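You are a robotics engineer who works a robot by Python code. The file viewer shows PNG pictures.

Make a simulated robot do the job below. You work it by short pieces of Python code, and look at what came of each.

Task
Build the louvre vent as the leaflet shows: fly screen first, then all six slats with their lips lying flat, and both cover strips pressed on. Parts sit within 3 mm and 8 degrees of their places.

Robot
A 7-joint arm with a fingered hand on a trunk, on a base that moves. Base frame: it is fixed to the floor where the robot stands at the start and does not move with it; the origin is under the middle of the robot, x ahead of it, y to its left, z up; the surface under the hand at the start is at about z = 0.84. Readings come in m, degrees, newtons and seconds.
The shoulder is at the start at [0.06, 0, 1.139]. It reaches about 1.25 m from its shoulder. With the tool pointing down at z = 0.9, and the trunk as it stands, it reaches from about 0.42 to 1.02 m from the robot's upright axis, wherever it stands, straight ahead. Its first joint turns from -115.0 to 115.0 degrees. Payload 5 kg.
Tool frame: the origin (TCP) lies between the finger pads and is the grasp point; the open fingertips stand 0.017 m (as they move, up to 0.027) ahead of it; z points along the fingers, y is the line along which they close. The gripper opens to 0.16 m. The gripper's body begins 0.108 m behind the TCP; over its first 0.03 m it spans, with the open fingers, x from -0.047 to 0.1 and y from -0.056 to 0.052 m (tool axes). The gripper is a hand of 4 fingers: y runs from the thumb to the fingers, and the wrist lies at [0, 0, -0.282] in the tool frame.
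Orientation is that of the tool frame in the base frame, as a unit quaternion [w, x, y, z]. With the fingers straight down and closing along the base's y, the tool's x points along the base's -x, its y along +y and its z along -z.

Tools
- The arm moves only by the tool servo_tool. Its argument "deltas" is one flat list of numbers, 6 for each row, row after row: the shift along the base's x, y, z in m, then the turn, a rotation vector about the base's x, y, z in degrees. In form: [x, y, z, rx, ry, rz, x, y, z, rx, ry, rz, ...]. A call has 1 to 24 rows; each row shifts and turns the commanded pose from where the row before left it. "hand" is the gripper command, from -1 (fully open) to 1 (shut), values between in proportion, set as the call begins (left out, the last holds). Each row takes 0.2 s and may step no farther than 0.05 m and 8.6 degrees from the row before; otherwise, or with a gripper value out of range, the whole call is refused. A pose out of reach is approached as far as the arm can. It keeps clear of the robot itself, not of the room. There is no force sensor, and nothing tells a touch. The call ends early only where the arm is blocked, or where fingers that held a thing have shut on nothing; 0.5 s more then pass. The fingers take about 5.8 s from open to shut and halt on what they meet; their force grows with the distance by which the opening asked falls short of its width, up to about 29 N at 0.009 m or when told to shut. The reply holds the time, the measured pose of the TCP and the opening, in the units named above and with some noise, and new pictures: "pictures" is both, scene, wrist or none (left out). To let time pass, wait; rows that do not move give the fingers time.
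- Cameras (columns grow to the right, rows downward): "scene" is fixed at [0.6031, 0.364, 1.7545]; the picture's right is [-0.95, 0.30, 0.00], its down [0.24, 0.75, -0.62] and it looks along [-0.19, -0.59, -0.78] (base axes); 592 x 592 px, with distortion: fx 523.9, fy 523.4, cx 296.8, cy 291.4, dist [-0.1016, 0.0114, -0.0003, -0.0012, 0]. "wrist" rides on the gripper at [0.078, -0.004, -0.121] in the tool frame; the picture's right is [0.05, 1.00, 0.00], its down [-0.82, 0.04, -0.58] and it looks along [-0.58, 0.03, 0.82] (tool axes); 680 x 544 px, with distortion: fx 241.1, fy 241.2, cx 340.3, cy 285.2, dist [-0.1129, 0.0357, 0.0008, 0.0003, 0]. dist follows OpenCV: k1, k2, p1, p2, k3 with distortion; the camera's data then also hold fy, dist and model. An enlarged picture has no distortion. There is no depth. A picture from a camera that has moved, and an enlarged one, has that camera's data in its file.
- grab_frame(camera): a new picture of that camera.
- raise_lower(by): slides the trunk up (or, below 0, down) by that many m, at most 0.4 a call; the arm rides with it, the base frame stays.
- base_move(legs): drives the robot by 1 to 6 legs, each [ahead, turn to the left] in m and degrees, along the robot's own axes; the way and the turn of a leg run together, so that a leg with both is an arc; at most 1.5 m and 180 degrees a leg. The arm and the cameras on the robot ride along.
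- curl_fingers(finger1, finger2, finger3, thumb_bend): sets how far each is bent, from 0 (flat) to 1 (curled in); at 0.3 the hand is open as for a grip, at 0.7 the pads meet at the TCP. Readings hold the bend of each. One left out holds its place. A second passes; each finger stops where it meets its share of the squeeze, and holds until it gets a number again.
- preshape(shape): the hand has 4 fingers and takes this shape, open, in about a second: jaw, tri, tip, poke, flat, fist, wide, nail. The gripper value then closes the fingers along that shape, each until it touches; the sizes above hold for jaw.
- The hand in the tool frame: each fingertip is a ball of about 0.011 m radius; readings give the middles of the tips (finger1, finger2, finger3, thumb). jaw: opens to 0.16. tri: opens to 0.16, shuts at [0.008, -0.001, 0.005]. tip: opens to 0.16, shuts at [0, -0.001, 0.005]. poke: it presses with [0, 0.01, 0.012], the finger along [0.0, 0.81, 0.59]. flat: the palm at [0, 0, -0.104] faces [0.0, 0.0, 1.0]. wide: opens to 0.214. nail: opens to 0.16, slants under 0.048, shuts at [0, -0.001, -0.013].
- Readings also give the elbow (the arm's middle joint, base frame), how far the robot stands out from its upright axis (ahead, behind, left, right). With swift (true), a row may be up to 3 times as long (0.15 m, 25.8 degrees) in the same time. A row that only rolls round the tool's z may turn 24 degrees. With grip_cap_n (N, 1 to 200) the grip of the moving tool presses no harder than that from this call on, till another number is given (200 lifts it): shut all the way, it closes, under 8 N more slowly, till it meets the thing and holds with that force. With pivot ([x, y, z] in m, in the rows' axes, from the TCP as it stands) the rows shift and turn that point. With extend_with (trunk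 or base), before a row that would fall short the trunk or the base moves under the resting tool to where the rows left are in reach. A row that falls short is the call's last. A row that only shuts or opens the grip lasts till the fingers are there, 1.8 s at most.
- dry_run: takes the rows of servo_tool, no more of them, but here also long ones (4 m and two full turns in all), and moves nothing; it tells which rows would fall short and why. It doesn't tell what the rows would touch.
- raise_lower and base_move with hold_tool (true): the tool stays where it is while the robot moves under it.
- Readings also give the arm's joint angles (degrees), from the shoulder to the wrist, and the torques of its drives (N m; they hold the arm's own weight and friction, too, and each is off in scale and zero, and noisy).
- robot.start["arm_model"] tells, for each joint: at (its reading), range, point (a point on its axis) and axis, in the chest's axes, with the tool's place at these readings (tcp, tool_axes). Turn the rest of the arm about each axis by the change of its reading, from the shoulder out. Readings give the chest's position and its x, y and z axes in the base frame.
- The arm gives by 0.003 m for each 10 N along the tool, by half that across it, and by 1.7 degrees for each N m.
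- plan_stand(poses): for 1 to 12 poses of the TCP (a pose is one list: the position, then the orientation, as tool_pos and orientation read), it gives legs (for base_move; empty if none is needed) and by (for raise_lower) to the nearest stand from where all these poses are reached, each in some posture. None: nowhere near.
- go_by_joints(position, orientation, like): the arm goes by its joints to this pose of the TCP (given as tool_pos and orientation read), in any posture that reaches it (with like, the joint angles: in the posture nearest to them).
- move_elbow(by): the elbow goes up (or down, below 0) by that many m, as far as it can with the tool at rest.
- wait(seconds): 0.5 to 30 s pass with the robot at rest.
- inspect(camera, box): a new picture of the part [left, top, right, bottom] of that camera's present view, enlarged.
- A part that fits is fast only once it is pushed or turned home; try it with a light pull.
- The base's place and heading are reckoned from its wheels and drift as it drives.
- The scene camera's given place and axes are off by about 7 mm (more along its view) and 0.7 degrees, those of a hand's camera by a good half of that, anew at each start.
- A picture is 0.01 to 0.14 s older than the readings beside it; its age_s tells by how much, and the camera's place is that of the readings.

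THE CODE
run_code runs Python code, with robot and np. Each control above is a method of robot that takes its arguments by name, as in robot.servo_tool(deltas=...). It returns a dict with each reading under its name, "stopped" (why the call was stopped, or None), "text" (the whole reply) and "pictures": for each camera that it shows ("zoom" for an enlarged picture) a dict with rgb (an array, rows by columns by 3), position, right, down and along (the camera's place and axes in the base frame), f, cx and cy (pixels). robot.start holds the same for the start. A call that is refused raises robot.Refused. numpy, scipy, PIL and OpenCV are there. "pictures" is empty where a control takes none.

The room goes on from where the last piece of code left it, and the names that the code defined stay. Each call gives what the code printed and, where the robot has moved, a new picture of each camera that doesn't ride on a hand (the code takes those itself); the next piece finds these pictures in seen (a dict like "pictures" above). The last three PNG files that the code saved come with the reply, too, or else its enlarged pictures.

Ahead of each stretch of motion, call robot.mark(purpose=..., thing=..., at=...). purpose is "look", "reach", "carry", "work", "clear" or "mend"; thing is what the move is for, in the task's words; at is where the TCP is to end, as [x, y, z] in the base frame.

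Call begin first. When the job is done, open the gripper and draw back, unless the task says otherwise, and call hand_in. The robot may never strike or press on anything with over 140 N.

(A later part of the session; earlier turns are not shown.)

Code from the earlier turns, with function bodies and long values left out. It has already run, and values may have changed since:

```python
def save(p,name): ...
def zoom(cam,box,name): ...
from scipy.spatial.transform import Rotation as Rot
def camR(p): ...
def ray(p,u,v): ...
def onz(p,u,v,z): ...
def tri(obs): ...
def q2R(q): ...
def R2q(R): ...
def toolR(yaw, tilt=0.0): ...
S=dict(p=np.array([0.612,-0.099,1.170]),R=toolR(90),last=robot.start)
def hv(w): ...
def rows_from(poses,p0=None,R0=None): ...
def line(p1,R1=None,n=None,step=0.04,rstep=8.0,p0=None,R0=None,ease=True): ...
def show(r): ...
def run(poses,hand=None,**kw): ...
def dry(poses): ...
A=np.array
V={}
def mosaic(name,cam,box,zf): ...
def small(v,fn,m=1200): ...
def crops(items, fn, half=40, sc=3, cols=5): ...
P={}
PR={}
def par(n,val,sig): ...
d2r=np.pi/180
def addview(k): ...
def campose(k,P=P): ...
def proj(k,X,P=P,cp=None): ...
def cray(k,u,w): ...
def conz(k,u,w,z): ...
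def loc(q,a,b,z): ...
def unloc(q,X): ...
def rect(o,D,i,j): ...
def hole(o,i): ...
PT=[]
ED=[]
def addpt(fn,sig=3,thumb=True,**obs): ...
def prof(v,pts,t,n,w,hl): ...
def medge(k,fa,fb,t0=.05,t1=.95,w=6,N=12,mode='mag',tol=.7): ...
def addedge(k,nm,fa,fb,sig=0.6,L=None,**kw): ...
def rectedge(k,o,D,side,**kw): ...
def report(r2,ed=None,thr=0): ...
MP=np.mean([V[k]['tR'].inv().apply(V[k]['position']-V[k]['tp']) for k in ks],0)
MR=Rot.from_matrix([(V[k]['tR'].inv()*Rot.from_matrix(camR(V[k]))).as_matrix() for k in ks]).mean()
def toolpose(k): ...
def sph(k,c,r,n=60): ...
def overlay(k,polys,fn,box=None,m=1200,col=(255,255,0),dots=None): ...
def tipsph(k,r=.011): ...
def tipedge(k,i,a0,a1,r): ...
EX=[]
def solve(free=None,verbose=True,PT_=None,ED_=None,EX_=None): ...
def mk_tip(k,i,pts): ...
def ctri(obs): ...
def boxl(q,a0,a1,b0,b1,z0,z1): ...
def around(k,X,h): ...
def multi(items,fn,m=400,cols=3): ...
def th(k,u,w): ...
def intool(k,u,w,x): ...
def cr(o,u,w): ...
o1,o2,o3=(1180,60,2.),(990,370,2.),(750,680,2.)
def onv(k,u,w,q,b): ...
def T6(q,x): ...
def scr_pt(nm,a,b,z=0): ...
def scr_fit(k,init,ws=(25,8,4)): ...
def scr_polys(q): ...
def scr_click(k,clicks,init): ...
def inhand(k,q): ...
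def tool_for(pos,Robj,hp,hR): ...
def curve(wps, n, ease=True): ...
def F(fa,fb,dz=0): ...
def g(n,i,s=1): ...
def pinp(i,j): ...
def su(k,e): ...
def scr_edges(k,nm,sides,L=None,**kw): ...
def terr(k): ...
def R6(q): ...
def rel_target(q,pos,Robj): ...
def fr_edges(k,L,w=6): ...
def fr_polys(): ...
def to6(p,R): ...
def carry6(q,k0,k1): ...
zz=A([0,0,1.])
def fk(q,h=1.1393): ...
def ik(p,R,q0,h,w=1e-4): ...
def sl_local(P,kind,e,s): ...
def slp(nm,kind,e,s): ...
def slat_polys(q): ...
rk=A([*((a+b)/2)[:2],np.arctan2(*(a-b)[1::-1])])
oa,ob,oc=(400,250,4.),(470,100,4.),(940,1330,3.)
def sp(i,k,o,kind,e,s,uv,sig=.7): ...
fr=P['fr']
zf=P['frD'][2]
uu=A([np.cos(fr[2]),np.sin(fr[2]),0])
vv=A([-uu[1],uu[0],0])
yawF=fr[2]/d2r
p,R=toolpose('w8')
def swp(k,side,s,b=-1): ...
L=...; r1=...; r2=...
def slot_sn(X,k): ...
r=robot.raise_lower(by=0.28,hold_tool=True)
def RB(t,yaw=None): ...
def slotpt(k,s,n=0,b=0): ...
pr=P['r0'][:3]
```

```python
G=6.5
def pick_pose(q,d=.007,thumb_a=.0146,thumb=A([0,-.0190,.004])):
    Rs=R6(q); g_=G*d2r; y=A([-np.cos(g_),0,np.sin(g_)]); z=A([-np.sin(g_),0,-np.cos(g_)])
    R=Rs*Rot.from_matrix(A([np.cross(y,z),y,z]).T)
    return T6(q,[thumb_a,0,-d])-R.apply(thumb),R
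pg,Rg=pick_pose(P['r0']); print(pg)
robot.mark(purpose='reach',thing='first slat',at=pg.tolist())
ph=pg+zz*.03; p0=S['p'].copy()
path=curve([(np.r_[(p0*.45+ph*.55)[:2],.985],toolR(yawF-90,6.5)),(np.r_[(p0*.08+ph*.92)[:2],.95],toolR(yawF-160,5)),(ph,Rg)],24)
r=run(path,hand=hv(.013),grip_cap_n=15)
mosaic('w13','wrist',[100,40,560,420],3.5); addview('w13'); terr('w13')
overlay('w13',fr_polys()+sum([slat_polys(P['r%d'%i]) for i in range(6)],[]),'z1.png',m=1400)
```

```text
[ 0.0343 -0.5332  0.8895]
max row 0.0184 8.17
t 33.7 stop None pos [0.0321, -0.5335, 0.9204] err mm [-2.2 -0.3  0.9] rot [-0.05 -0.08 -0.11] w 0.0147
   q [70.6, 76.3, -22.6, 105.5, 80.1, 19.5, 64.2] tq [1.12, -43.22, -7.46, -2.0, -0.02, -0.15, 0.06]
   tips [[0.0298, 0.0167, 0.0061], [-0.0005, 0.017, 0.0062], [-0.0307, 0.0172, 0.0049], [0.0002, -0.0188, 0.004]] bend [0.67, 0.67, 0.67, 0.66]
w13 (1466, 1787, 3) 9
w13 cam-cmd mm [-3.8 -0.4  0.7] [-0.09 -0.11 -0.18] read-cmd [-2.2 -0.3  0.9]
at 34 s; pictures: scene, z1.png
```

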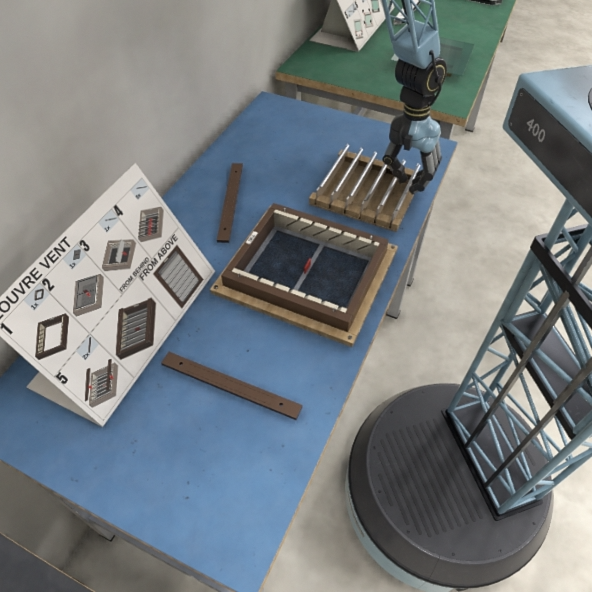

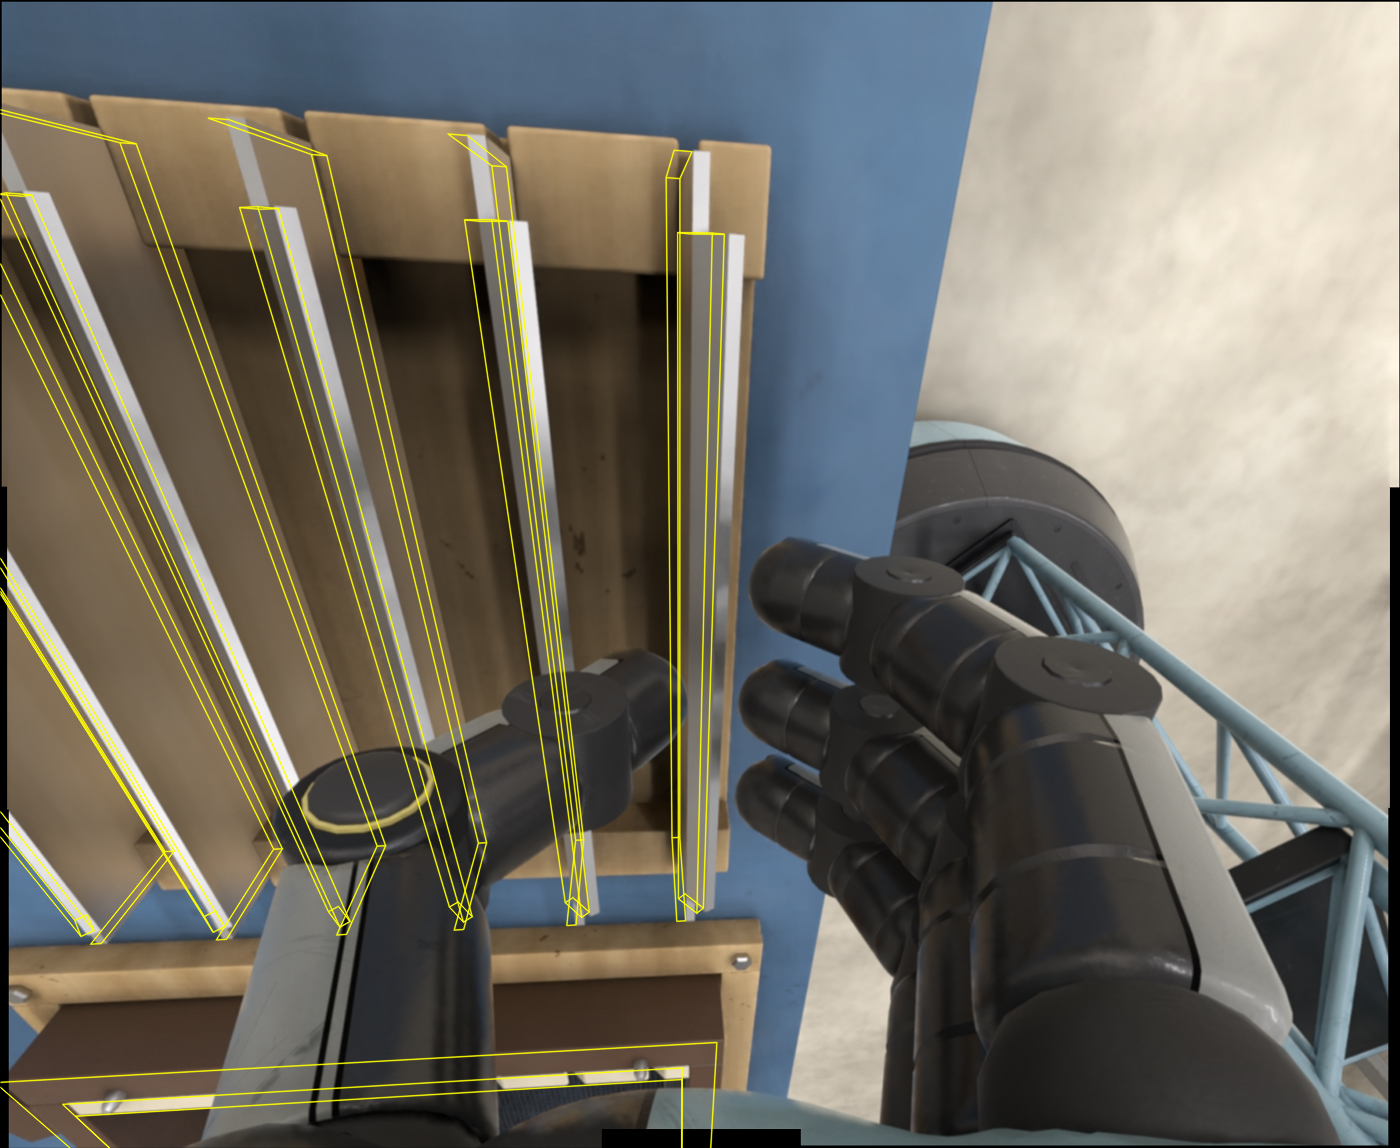

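```python
p=robot.grab_frame(camera='wrist')['pictures']['wrist']; print(p['position'],V['w13']['position'],p['along'],V['w13']['along'],p['age_s'])
print(S['last']['text'])
def ov(k,u,w,m=1400): s=max(V[k]['rgb'].shape[:2])/m; return A([u*s,w*s])
pts=[('w13',slp(n,kind,e,s),ov('w13',*uv),2) for n,kind,e,s,uv in [('r0','top',-1,1,(693,151)),('r0','top',-1,-1,(711,152)),('r0','tip',-1,1,(729,234)),('r0','tip',-1,-1,(744,235)),('r1','top',-1,1,(467,135)),('r1','top',-1,-1,(485,136)),('r1','tip',-1,-1,(528,223)),('r2','top',-1,1,(227,119)),('r2','tip',-1,-1,(295,209)),('r3','tip',-1,-1,(48,194)),('r0','tip',1,-1,(714,909)),('r1','tip',1,-1,(599,913))]]
pts+=[('w13',F(g('frI',0,-1),g('frI',2,-1)),ov('w13',689,1066),2)]
def loose(k): par('n_'+k,P['n_'+k]*0,[.003]*3+[.3*d2r]*3)
loose('w13'); r1,r2=solve(['n_w13'],2,pts,[],[]); print(np.round(r1,1).T)
def truetool(k):
    o,R=campose(k); d=P['wrist']; Rn=R@Rot.from_rotvec(d[3:]).as_matrix().T; on=o-Rn@d[:3]; Rt=Rot.from_matrix(Rn)*MR.inv(); return on-Rt.apply(MP),Rt
def terr2(k):
    p,R=truetool(k); v=V[k]; B=A([uu,vv,zz]); print(k,'vis-cmd (u,v,z) mm',(B@(p-v['cp'])*1e3).round(1),(B@(R*v['cR'].inv()).as_rotvec(degrees=True)).round(2),'read-cmd',(B@(v['tp']-v['cp'])*1e3).round(1),'cam-cmd',(B@(toolpose(k)[0]-v['cp'])*1e3).round(1))
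terr2('w13')
mosaic('s5','scene',[360,110,460,215],6)
pt_,Rt_=truetool('w13'); pc,Rc=toolpose('w13')
overlay('s5',[sph('s5',pt_+Rt_.apply(t),.0124 if i==3 else .01) for i,t in enumerate(V['w13']['tips'])]+slat_polys(P['r1']),'z1.png',m=1000)
```

```text
[-0.0103 -0.6013  1.0393] [-0.0103 -0.6013  1.0393] [ 0.3096  0.4964 -0.811 ] [ 0.3096  0.4964 -0.811 ] 0.048
t: 33.7
tool_pos: [0.0321, -0.5335, 0.9204]
orientation: [-0.017, -0.411, 0.911, 0.038]
width: 0.0147
shape: jaw
bend: [0.67, 0.67, 0.67, 0.66]
fingertips: [[0.0298, 0.0167, 0.0061], [-0.0005, 0.017, 0.0062], [-0.0307, 0.0172, 0.0049], [0.0002, -0.0188, 0.004]]
joint angles: [70.6, 76.3, -22.6, 105.5, 80.1, 19.5, 64.2]
joint torques: [1.12, -43.22, -7.46, -2.0, -0.02, -0.15, 0.06]
elbow: [0.2099, -0.4726, 1.6262]
joints allow a turn about the tool's z of: [110.0, -360.0]
trunk travel left (down, up): [-0.904, 0.086]
robot x, y, heading: [-0.002, 0.0009, -0.1]
stands out: [0.31, 0.31, 0.35, 0.632]
chest position: [0.0002, -0.0006, 1.5479]
chest axes: [[1.0, 0.0001, 0.0], [-0.0001, 1.0, 0.0004], [0.0, -0.0004, 1.0]]
n_w13 [-0.0037 -0.001   0.0002 -0.003   0.001   0.    ] +- [0.0007 0.0006 0.0003 0.0024 0.0034 0.0028]
cost 5.1 n 32
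[[ 0.1  0.   1.4 -0.7 -0.2  0.6 -1.3 -0.6  0.7  0.4 -0.8 -0.1  0.1]
 [-0.1  0.1  0.   0.2 -0.4 -0.1 -0.5 -0.4  0.2  1.1 -0.4 -0.3  0.9]]
w13 vis-cmd (u,v,z) mm [ 0.9 -3.  -0.1] [ 0.18 -0.08 -0.16] read-cmd [-1.5 -1.7  0.9] cam-cmd [-2.6 -2.8  0.7]
s5 (656, 626, 3) 4
at 34 s; pictures: z1.png
```

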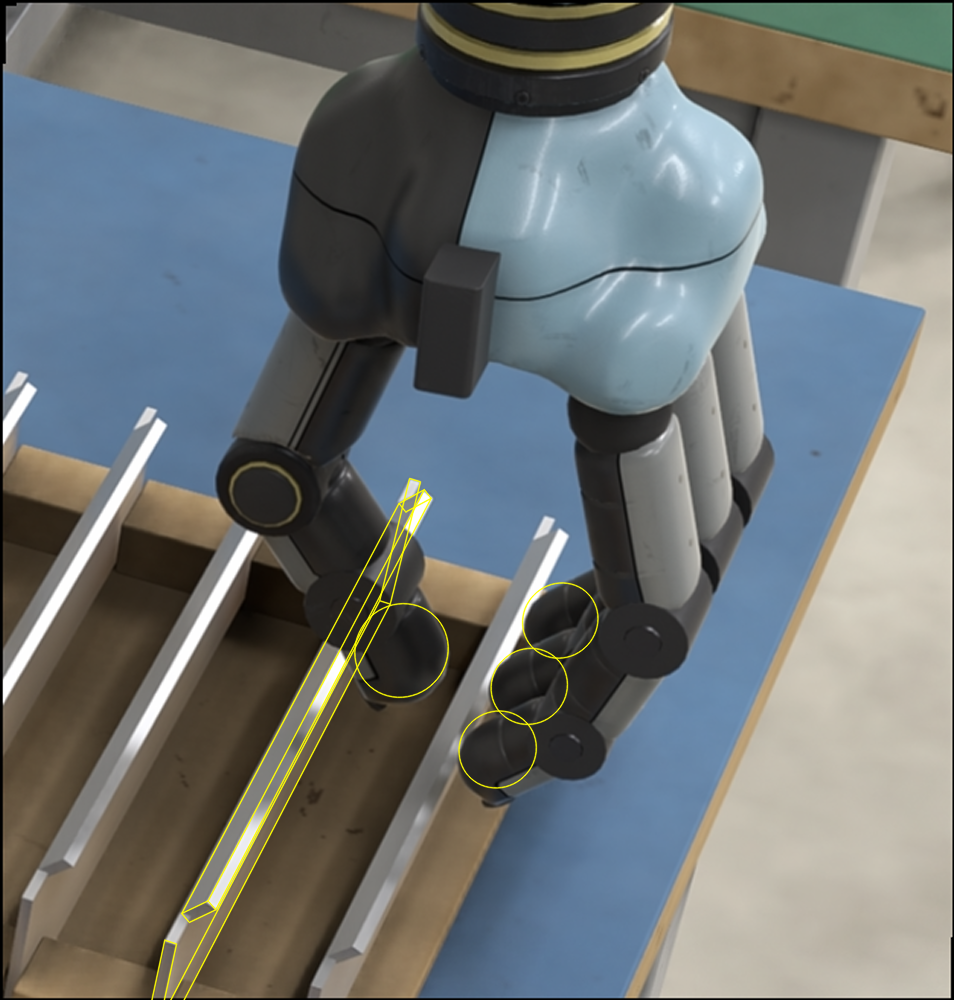

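```python
pg1=pg-.0009*uu+.0015*vv
r=run([(pg1+zz*h-uu*a,Rg) for h,a in ((.019,.0015),(.009,.0012),(.003,.0005),(0,0))])
mosaic('w14','wrist',[100,0,560,420],3.5); addview('w14'); loose('w14')
def slat_edges(k,nm,L,w,which=(('tip',-1),('root',1)),ends=(-1,),t0=.02,t1=.5,N=12):
    for kind,s in which: addedge(k,nm+kind+str(s),slp(nm,kind,-1,s),slp(nm,kind,1,s),L=L,w=w,t0=t0,t1=t1,N=N)
    for e in ends: addedge(k,nm+'end%d'%e,slp(nm,'tip',e,1),slp(nm,'tip',e,-1),L=L,w=w,t0=.2,t1=.8,N=3)
def set_from_tool(k,p,R):
    v=V[k]; Rn=camR(v); Rc=(R*MR).as_matrix(); d=P['wrist']; o=p+R.apply(MP)+Rc@d[:3]; Rt=Rc@Rot.from_rotvec(d[3:]).as_matrix()
    P['n_'+k]=np.r_[Rn.T@(o-v['position']),Rot.from_matrix(Rn.T@Rt).as_rotvec()]-d
set_from_tool('w14',pg-.0015*vv,Rg); terr2('w14')
overlay('w14',fr_polys()+sum([slat_polys(P['r%d'%i]) for i in range(6)],[]),'z1.png',m=1400)
mosaic('s6','scene',[360,125,455,215],6); overlay('s6',[],'z2.png',m=900)
```

```text
t 35.0 stop None pos [0.0341, -0.5306, 0.8913] err mm [-0.5  0.9  1.8] rot [-0.2  -0.28  0.04] w 0.0136
   q [72.3, 78.8, -20.4, 103.4, 82.6, 17.6, 61.4] tq [0.49, -41.72, -5.95, -3.7, 0.29, -0.26, 0.1]
   tips [[0.0298, 0.0167, 0.0061], [-0.0005, 0.017, 0.0062], [-0.0307, 0.0172, 0.0049], [-0.0003, -0.0168, 0.0026]] bend [0.67, 0.67, 0.67, 0.67]
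w14 (1620, 1793, 3) 9
w14 vis-cmd (u,v,z) mm [ 0.9 -3.   0. ] [ 0. -0. -0.] read-cmd [-1.   0.3  1.8] cam-cmd [-2.6 -1.6  2.4]
s6 (608, 608, 3) 1
at 35 s; pictures: scene, z1.png, z2.png
```

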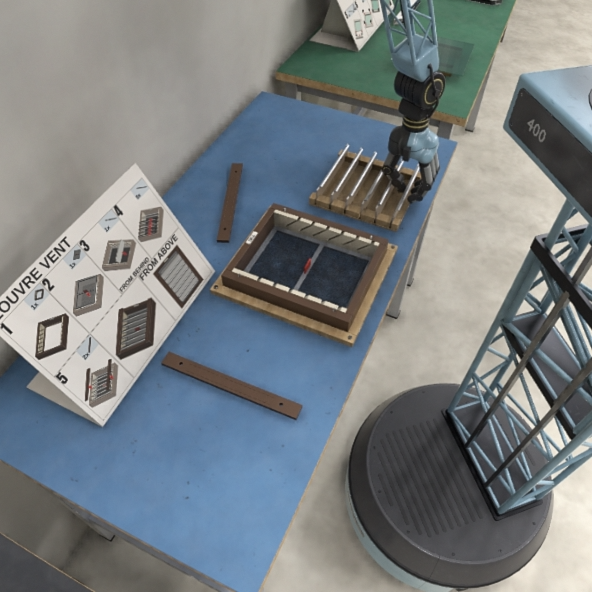

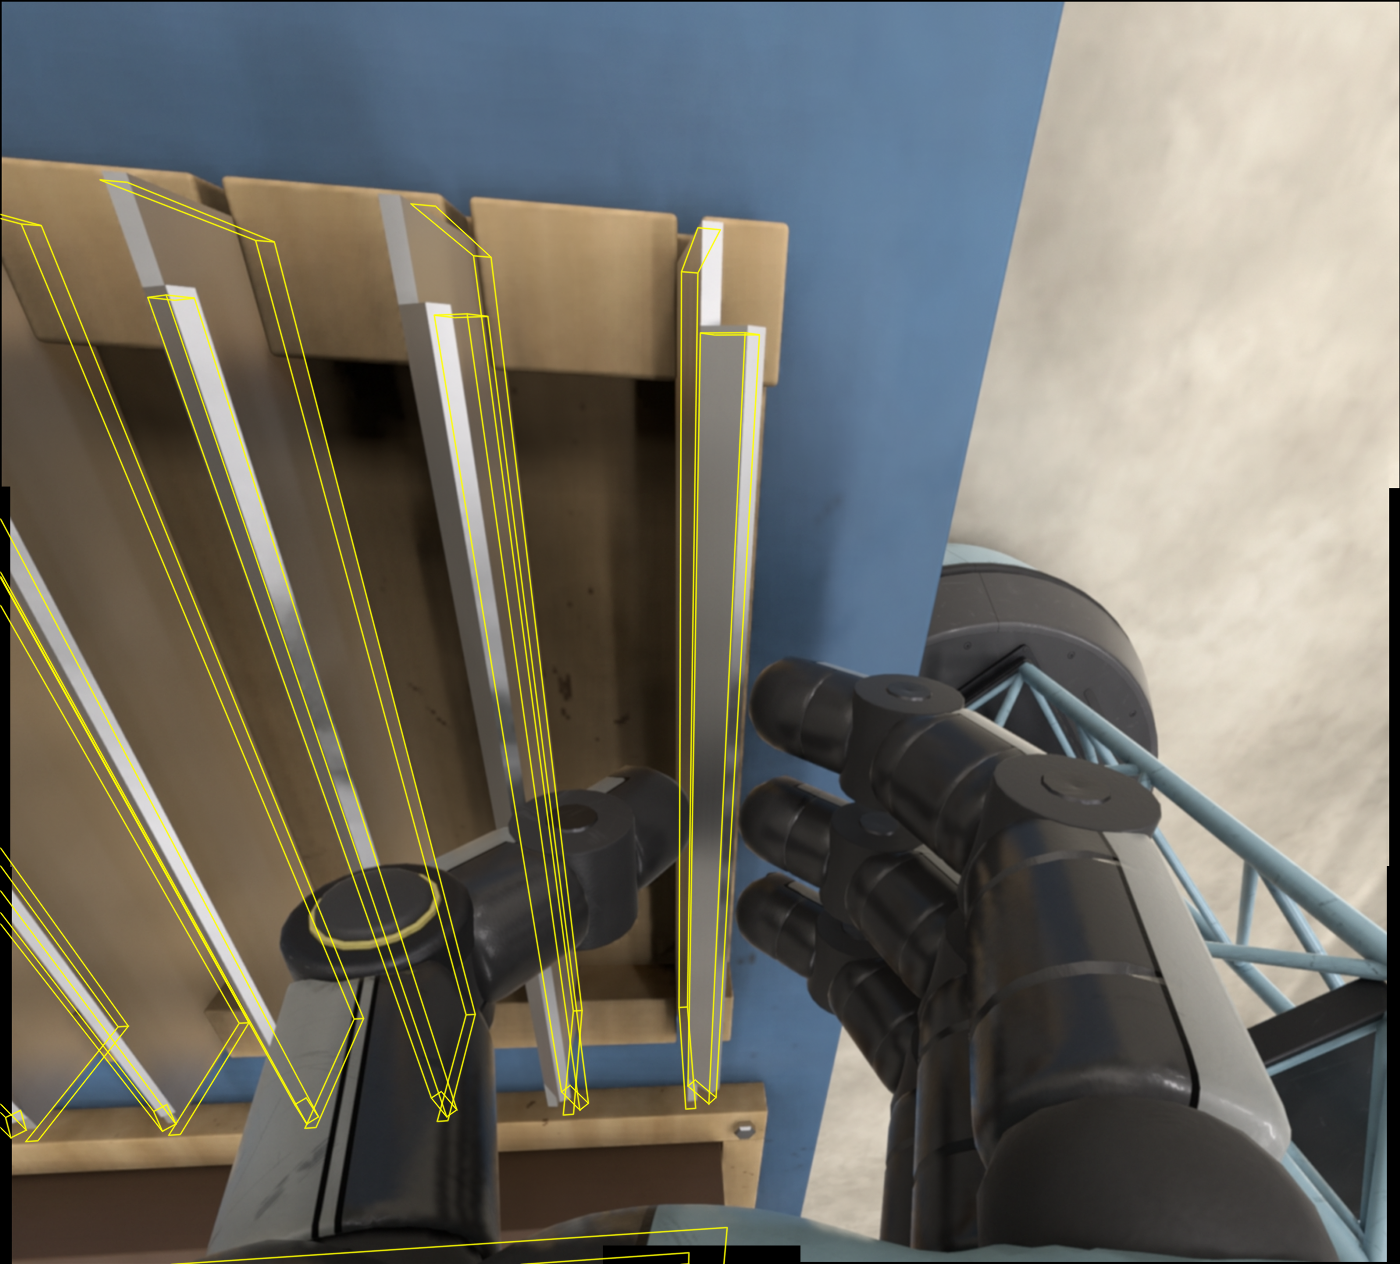

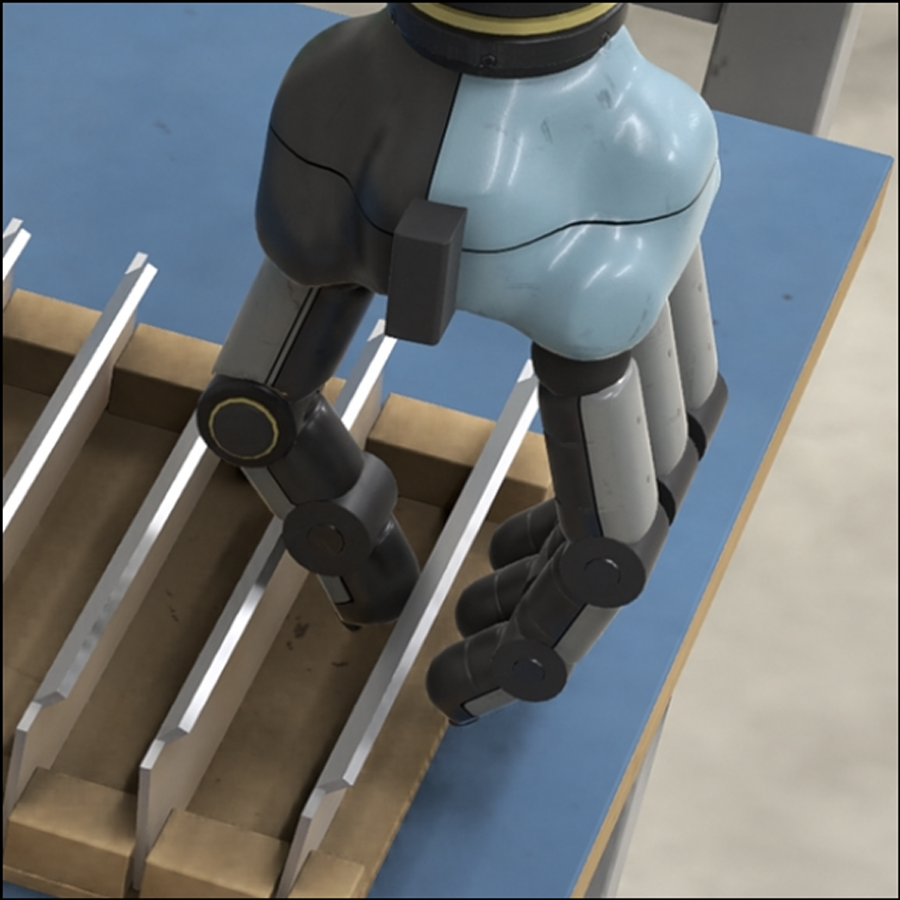

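```python
pts=[('w14',slp(n,kind,e,s),ov('w14',*uv),2) for n,kind,e,s,uv in [('r2','top',-1,1,(103,172)),('r2','top',-1,-1,(126,174)),('r2','tip',-1,1,(164,286)),('r2','tip',-1,-1,(194,288))]]
set_from_tool('w14',pg-.0005*vv+zz*.0015+uu*.0007,Rg)
for w in (8,4):
    L=[]; slat_edges('w14','r2',L,w,which=(('tip',-1),),ends=()); slat_edges('w14','r3',L,w,which=(('tip',-1),),ends=(),t0=.2,t1=.8); slat_edges('w14','r4',L,w,which=(('tip',-1),),ends=(),t0=.65,t1=.98)
    r1,r2=solve(['n_w14'],2,pts,L,[]); report(r2,L)
terr2('w14'); pt_,Rt_=truetool('w14')
for i,t in enumerate(V['w14']['tips']): print(i,R6(P['r0']).inv().apply(pt_+Rt_.apply(t)-P['r0'][:3])*1e3)
for nm,kind,s,uv in [('r0','top',1,(703,221)),('r0','tip',-1,(767,327)),('r1','top',1,(380,196)),('r1','tip',-1,(450,304)),('r1','tip',-1,(521,780))]:
    X0=slp(nm,kind,-1,s)(P); X=conz('w14',*ov('w14',*uv),X0[2]); print(nm,kind,(A([uu,vv])@(X-X0)*1e3),'in tool',Rt_.inv().apply(X-pt_))
for n,a,b in [('th dip',(575,818),(325,540)),('th pip',(373,905),(243,428))]:
    X,e=ctri([('w14',*ov('w14',*a)),('s6',*ov('s6',*b,m=900))]); print(n,Rt_.inv().apply(X-pt_),e)
def s_intool(k,kw,uv,x):
    o,d=cray(k,*uv); p,R=truetool(kw); o=R.inv().apply(o-p); d=R.inv().apply(d); return o+d*(x-o[0])/d[0]
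for n,b,x in [('th dip',(325,540),-.014),('th pip',(243,428),-.016),('f3 dip',(531,671),-.0415),('f3 pip',(601,574),-.042),('f3 nail',(455,722),-.035),('th nail',(350,629),-.005)]: print(n,s_intool('s6','w14',ov('s6',*b,m=900),x))
for n,a,x in [('th dip',(575,818),.014),('th pip',(373,905),.016),('f1 dip',(908,692),.0415),('f1 pip',(1076,785),.042)]: print(n,s_intool('w14','w14',ov('w14',*a),x))
```

```text
n_w14 [-0.0029  0.0004 -0.0003  0.0023  0.001   0.003 ] +- [0.0003 0.0006 0.0008 0.0027 0.0042 0.0025]
cost 5.4 n 50
w14 r2tip-1 12 ends -1.0 0.3 mean -0.1
w14 r3tip-1 12 ends -0.2 -0.3 mean -0.2
w14 r4tip-1 12 ends 0.3 0.0 mean 0.1
n_w14 [-0.0028  0.0005 -0.0003  0.0027  0.0008  0.0036] +- [0.0003 0.0006 0.0008 0.0028 0.0042 0.0026]
cost 4.6 n 50
w14 r2tip-1 12 ends -0.5 0.2 mean -0.0
w14 r3tip-1 12 ends -0.3 -0.3 mean -0.3
w14 r4tip-1 12 ends 0.3 0.0 mean 0.2
w14 vis-cmd (u,v,z) mm [ 0.1 -1.6  2.5] [-0.19 -0.16 -0.14] read-cmd [-1.   0.3  1.8] cam-cmd [-2.6 -1.6  2.4]
0 [-21.903  -29.8354  -2.5165]
1 [-22.1414   0.4648  -2.6842]
2 [-22.1261  30.6691  -1.4713]
3 [11.8488  0.1849 -2.8369]
r0 top [-1.9918  0.2734] in tool [ 0.107  -0.0046  0.0014]
r0 tip [-2.5571  0.3457] in tool [ 0.095   0.0057 -0.0022]
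r1 top [3.734  0.3609] in tool [ 0.1068 -0.0503 -0.0024]
r1 tip [4.7015 0.0816] in tool [ 0.0951 -0.0415 -0.006 ]
r1 tip [ 5.1098 79.4164] in tool [ 0.0158 -0.0416 -0.0063]
th dip [ 0.0032 -0.033  -0.0012] [0.0008 0.0008]
th pip [ 0.0034 -0.0619 -0.0345] [0.0021 0.0021]
th dip [-0.014  -0.0293 -0.0153]
th pip [-0.016  -0.0546 -0.0484]
f3 dip [-0.0415  0.038  -0.0091]
f3 pip [-0.042   0.0529 -0.0466]
f3 nail [-0.035   0.0177  0.02  ]
th nail [-0.005  -0.022   0.0211]
th dip [ 0.014  -0.0279 -0.018 ]
th pip [ 0.016  -0.0541 -0.05  ]
f1 dip [ 0.0415  0.0364 -0.012 ]
f1 pip [ 0.042  0.053 -0.048]
at 35 s; pictures: none, as the robot has not moved
```

```python
p1=S['p']-zz*.004+uu*.0008
r=run([(p1,Rg)])
mosaic('w15','wrist',[100,0,560,420],3.5); addview('w15'); loose('w15')
set_from_tool('w15',pt_-zz*.004+uu*.0008,Rt_)
overlay('w15',fr_polys()+sum([slat_polys(P['r%d'%i]) for i in range(2,6)],[]),'z1.png',m=1400); terr2('w15')
```

```text
t 35.6 stop None pos [0.0335, -0.5314, 0.8897] err mm [-1.8  0.6  4.2] rot [-0.58 -0.57 -0.01] w 0.014
   q [73.0, 78.8, -19.8, 103.4, 83.5, 17.1, 60.1] tq [-0.96, -39.88, -3.57, -5.5, 0.27, 0.13, 0.19]
   tips [[0.0298, 0.0167, 0.0061], [-0.0005, 0.017, 0.0062], [-0.0307, 0.0172, 0.0049], [-0.0003, -0.0168, 0.0026]] bend [0.67, 0.67, 0.67, 0.67]
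w15 (1620, 1793, 3) 9
w15 vis-cmd (u,v,z) mm [ 0.1 -1.6  2.5] [-0.19 -0.16 -0.14] read-cmd [-1.7 -0.7  4.2] cam-cmd [-3.3 -1.4  4.9]
at 36 s; pictures: scene, z1.png
```

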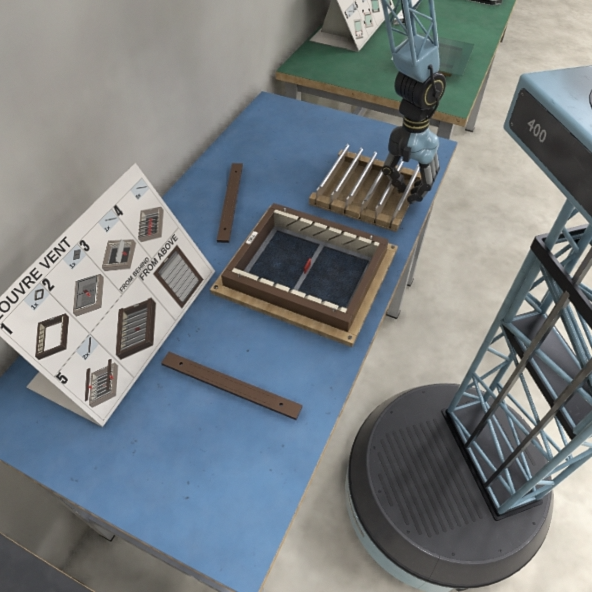

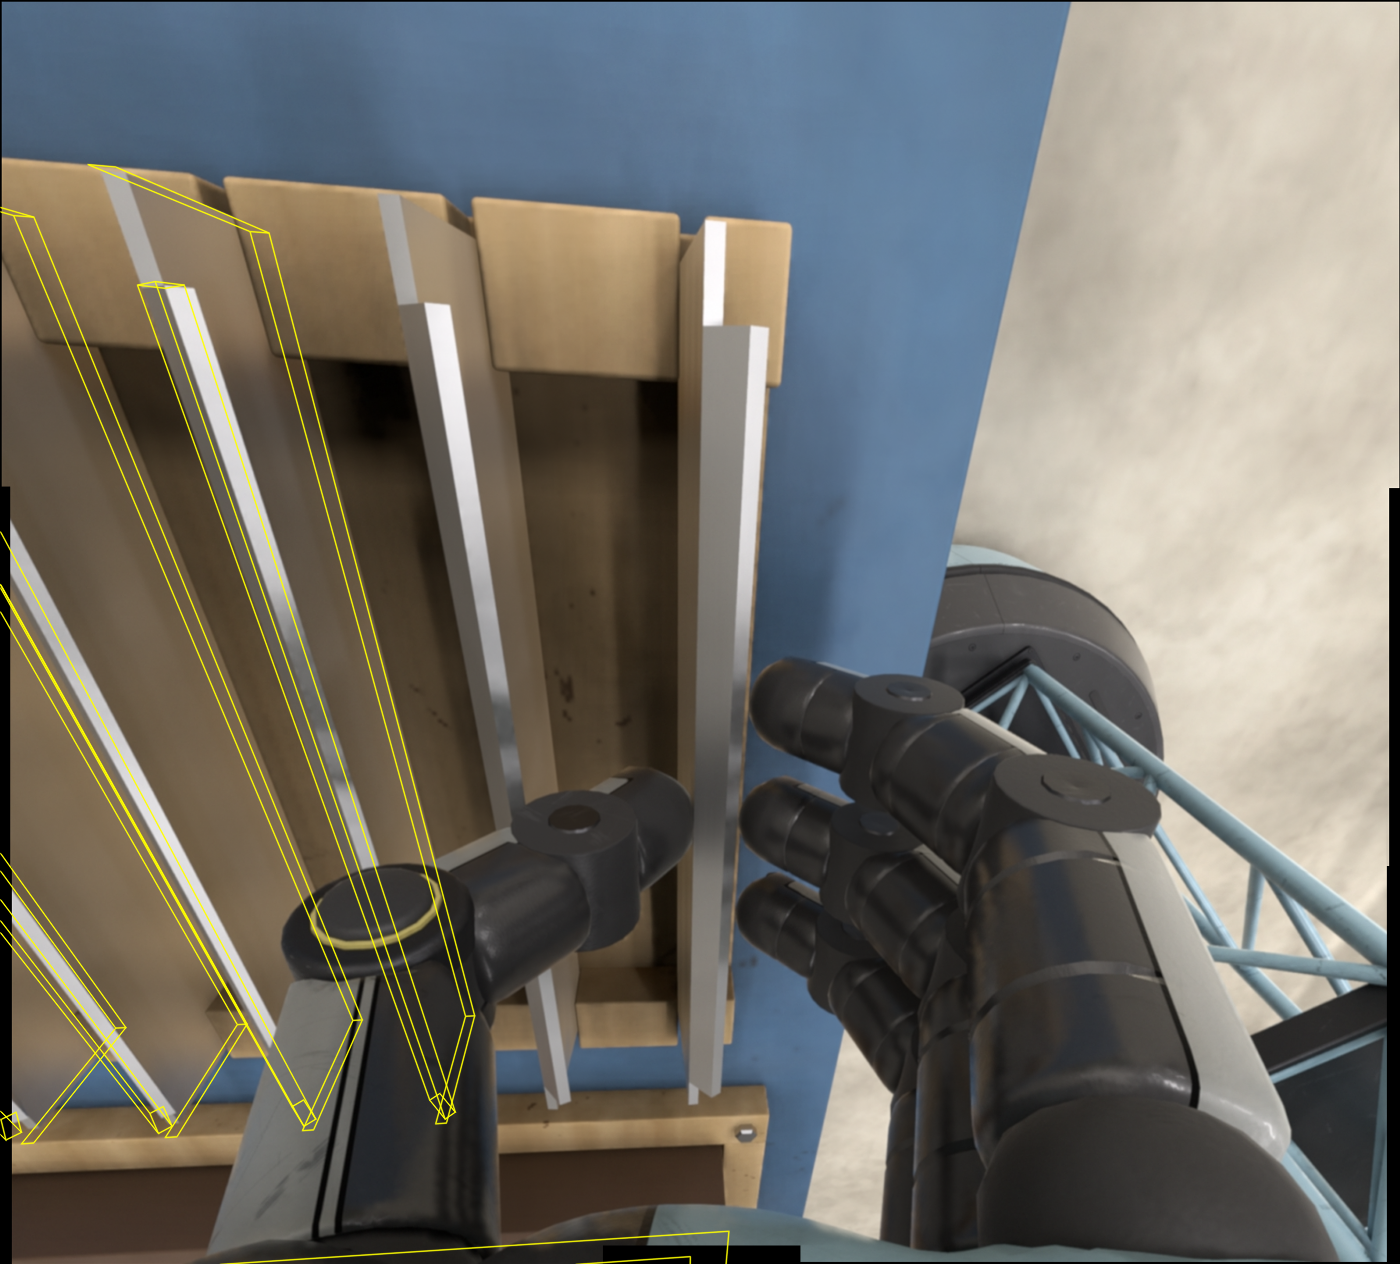

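```python
p0=S['p'].copy()
r=run([(p0+uu*a+zz*h,Rg) for a,h in ((.0015,.0007),(.003,.0015),(.003,.0015))],hand=1)
mosaic('w16','wrist',[220,0,460,420],3.5); addview('w16'); loose('w16')
small(V['w16'],'z1.png',1200)
mosaic('s7','scene',[360,125,455,215],6); overlay('s7',[],'z2.png',m=900)
```

```text
t 36.7 stop None pos [0.0359, -0.5344, 0.89] err mm [-1.6 -0.4  3. ] rot [-0.63 -0.72  0.04] w 0.005
   q [72.7, 78.8, -19.9, 103.1, 83.0, 17.3, 60.7] tq [-0.83, -41.26, -5.27, -5.5, 0.41, 0.03, 0.13]
   tips [[0.0301, 0.0098, 0.0061], [-0.0005, 0.0099, 0.0057], [-0.0302, 0.0102, 0.006], [0.0001, -0.0132, 0.0034]] bend [0.7, 0.7, 0.7, 0.68]
w16 (1597, 954, 3) 6
s7 (608, 608, 3) 1
at 37 s; pictures: scene, z1.png, z2.png
```

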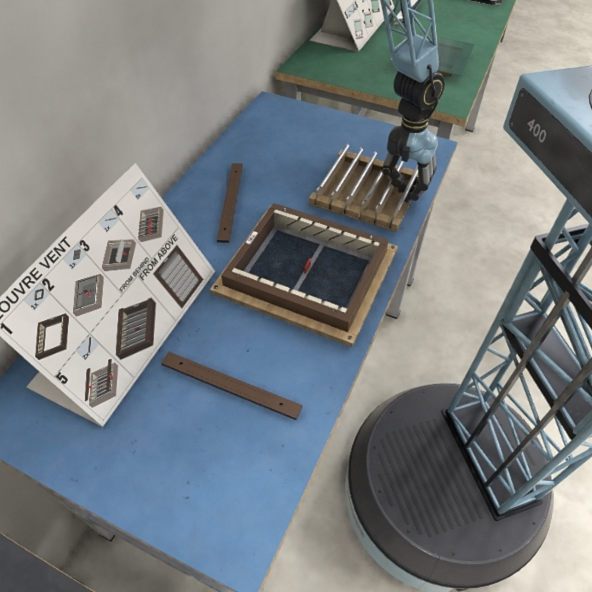

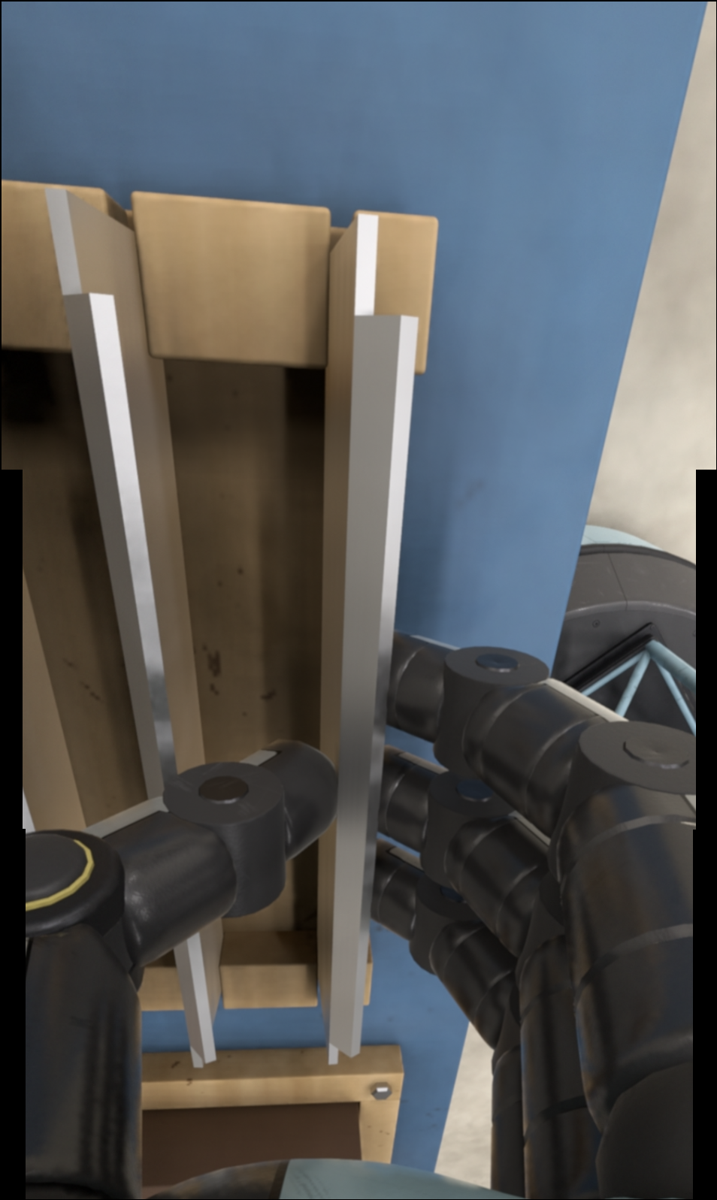

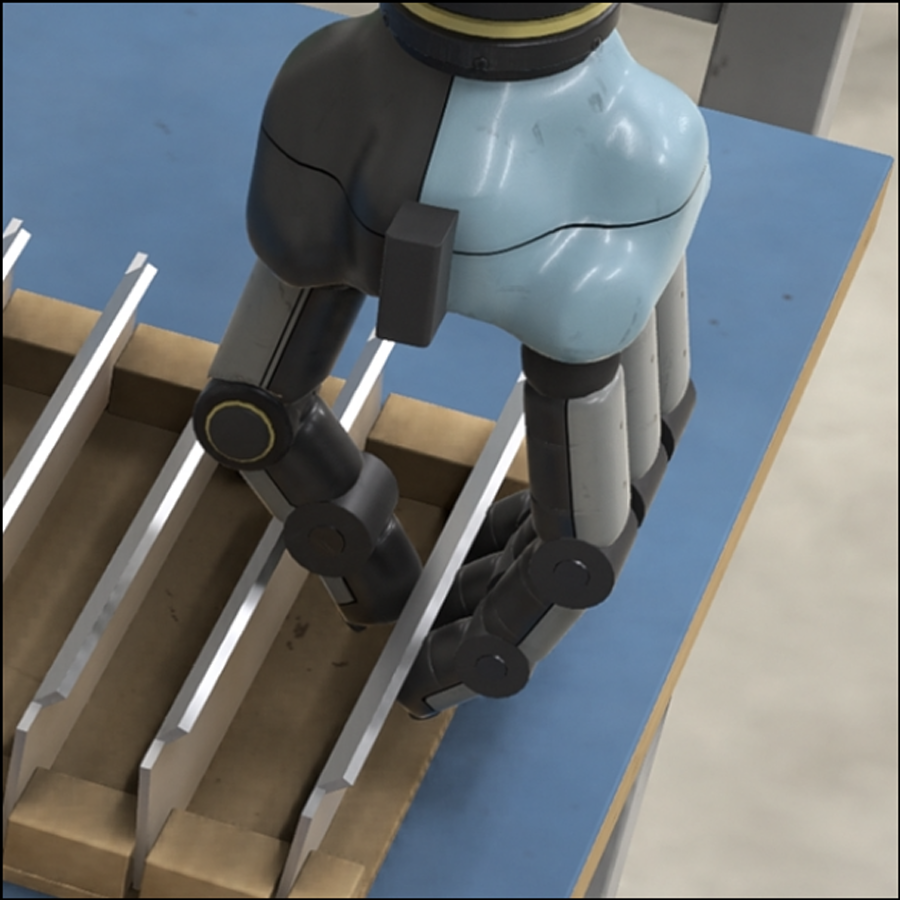

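```python
robot.mark(purpose='carry',thing='first slat',at=slotpt(0,0).tolist())
p0=S['p'].copy()
r=run([(p0-uu*a+zz*h,Rg) for a,h in ((.0005,.006),(.001,.015),(.0015,.028),(.002,.045),(.002,.060))])
mosaic('w17','wrist',[245,40,435,400],3.5); addview('w17'); loose('w17')
small(V['w17'],'z1.png',1400); print(V['w17']['rgb'].shape)
mosaic('s8','scene',[360,115,458,213],6); overlay('s8',[],'z2.png',m=1200)
```

```text
t 38.3 stop None pos [0.0357, -0.5316, 0.946] err mm [-0.3  1.1 -1. ] rot [-0.1  -0.23 -0.12] w 0.0047
   q [69.8, 73.3, -23.3, 108.1, 78.6, 20.0, 65.1] tq [-0.18, -42.73, -8.44, -2.75, -0.14, -0.01, 0.11]
   tips [[0.0303, 0.0086, 0.0057], [0.0004, 0.0095, 0.0058], [-0.0299, 0.0094, 0.0058], [-0.0007, -0.012, 0.0026]] bend [0.71, 0.71, 0.71, 0.68]
w17 (1362, 776, 3) 3
(1362, 776, 3)
s8 (610, 610, 3) 1
at 38 s; pictures: scene, z1.png, z2.png
```

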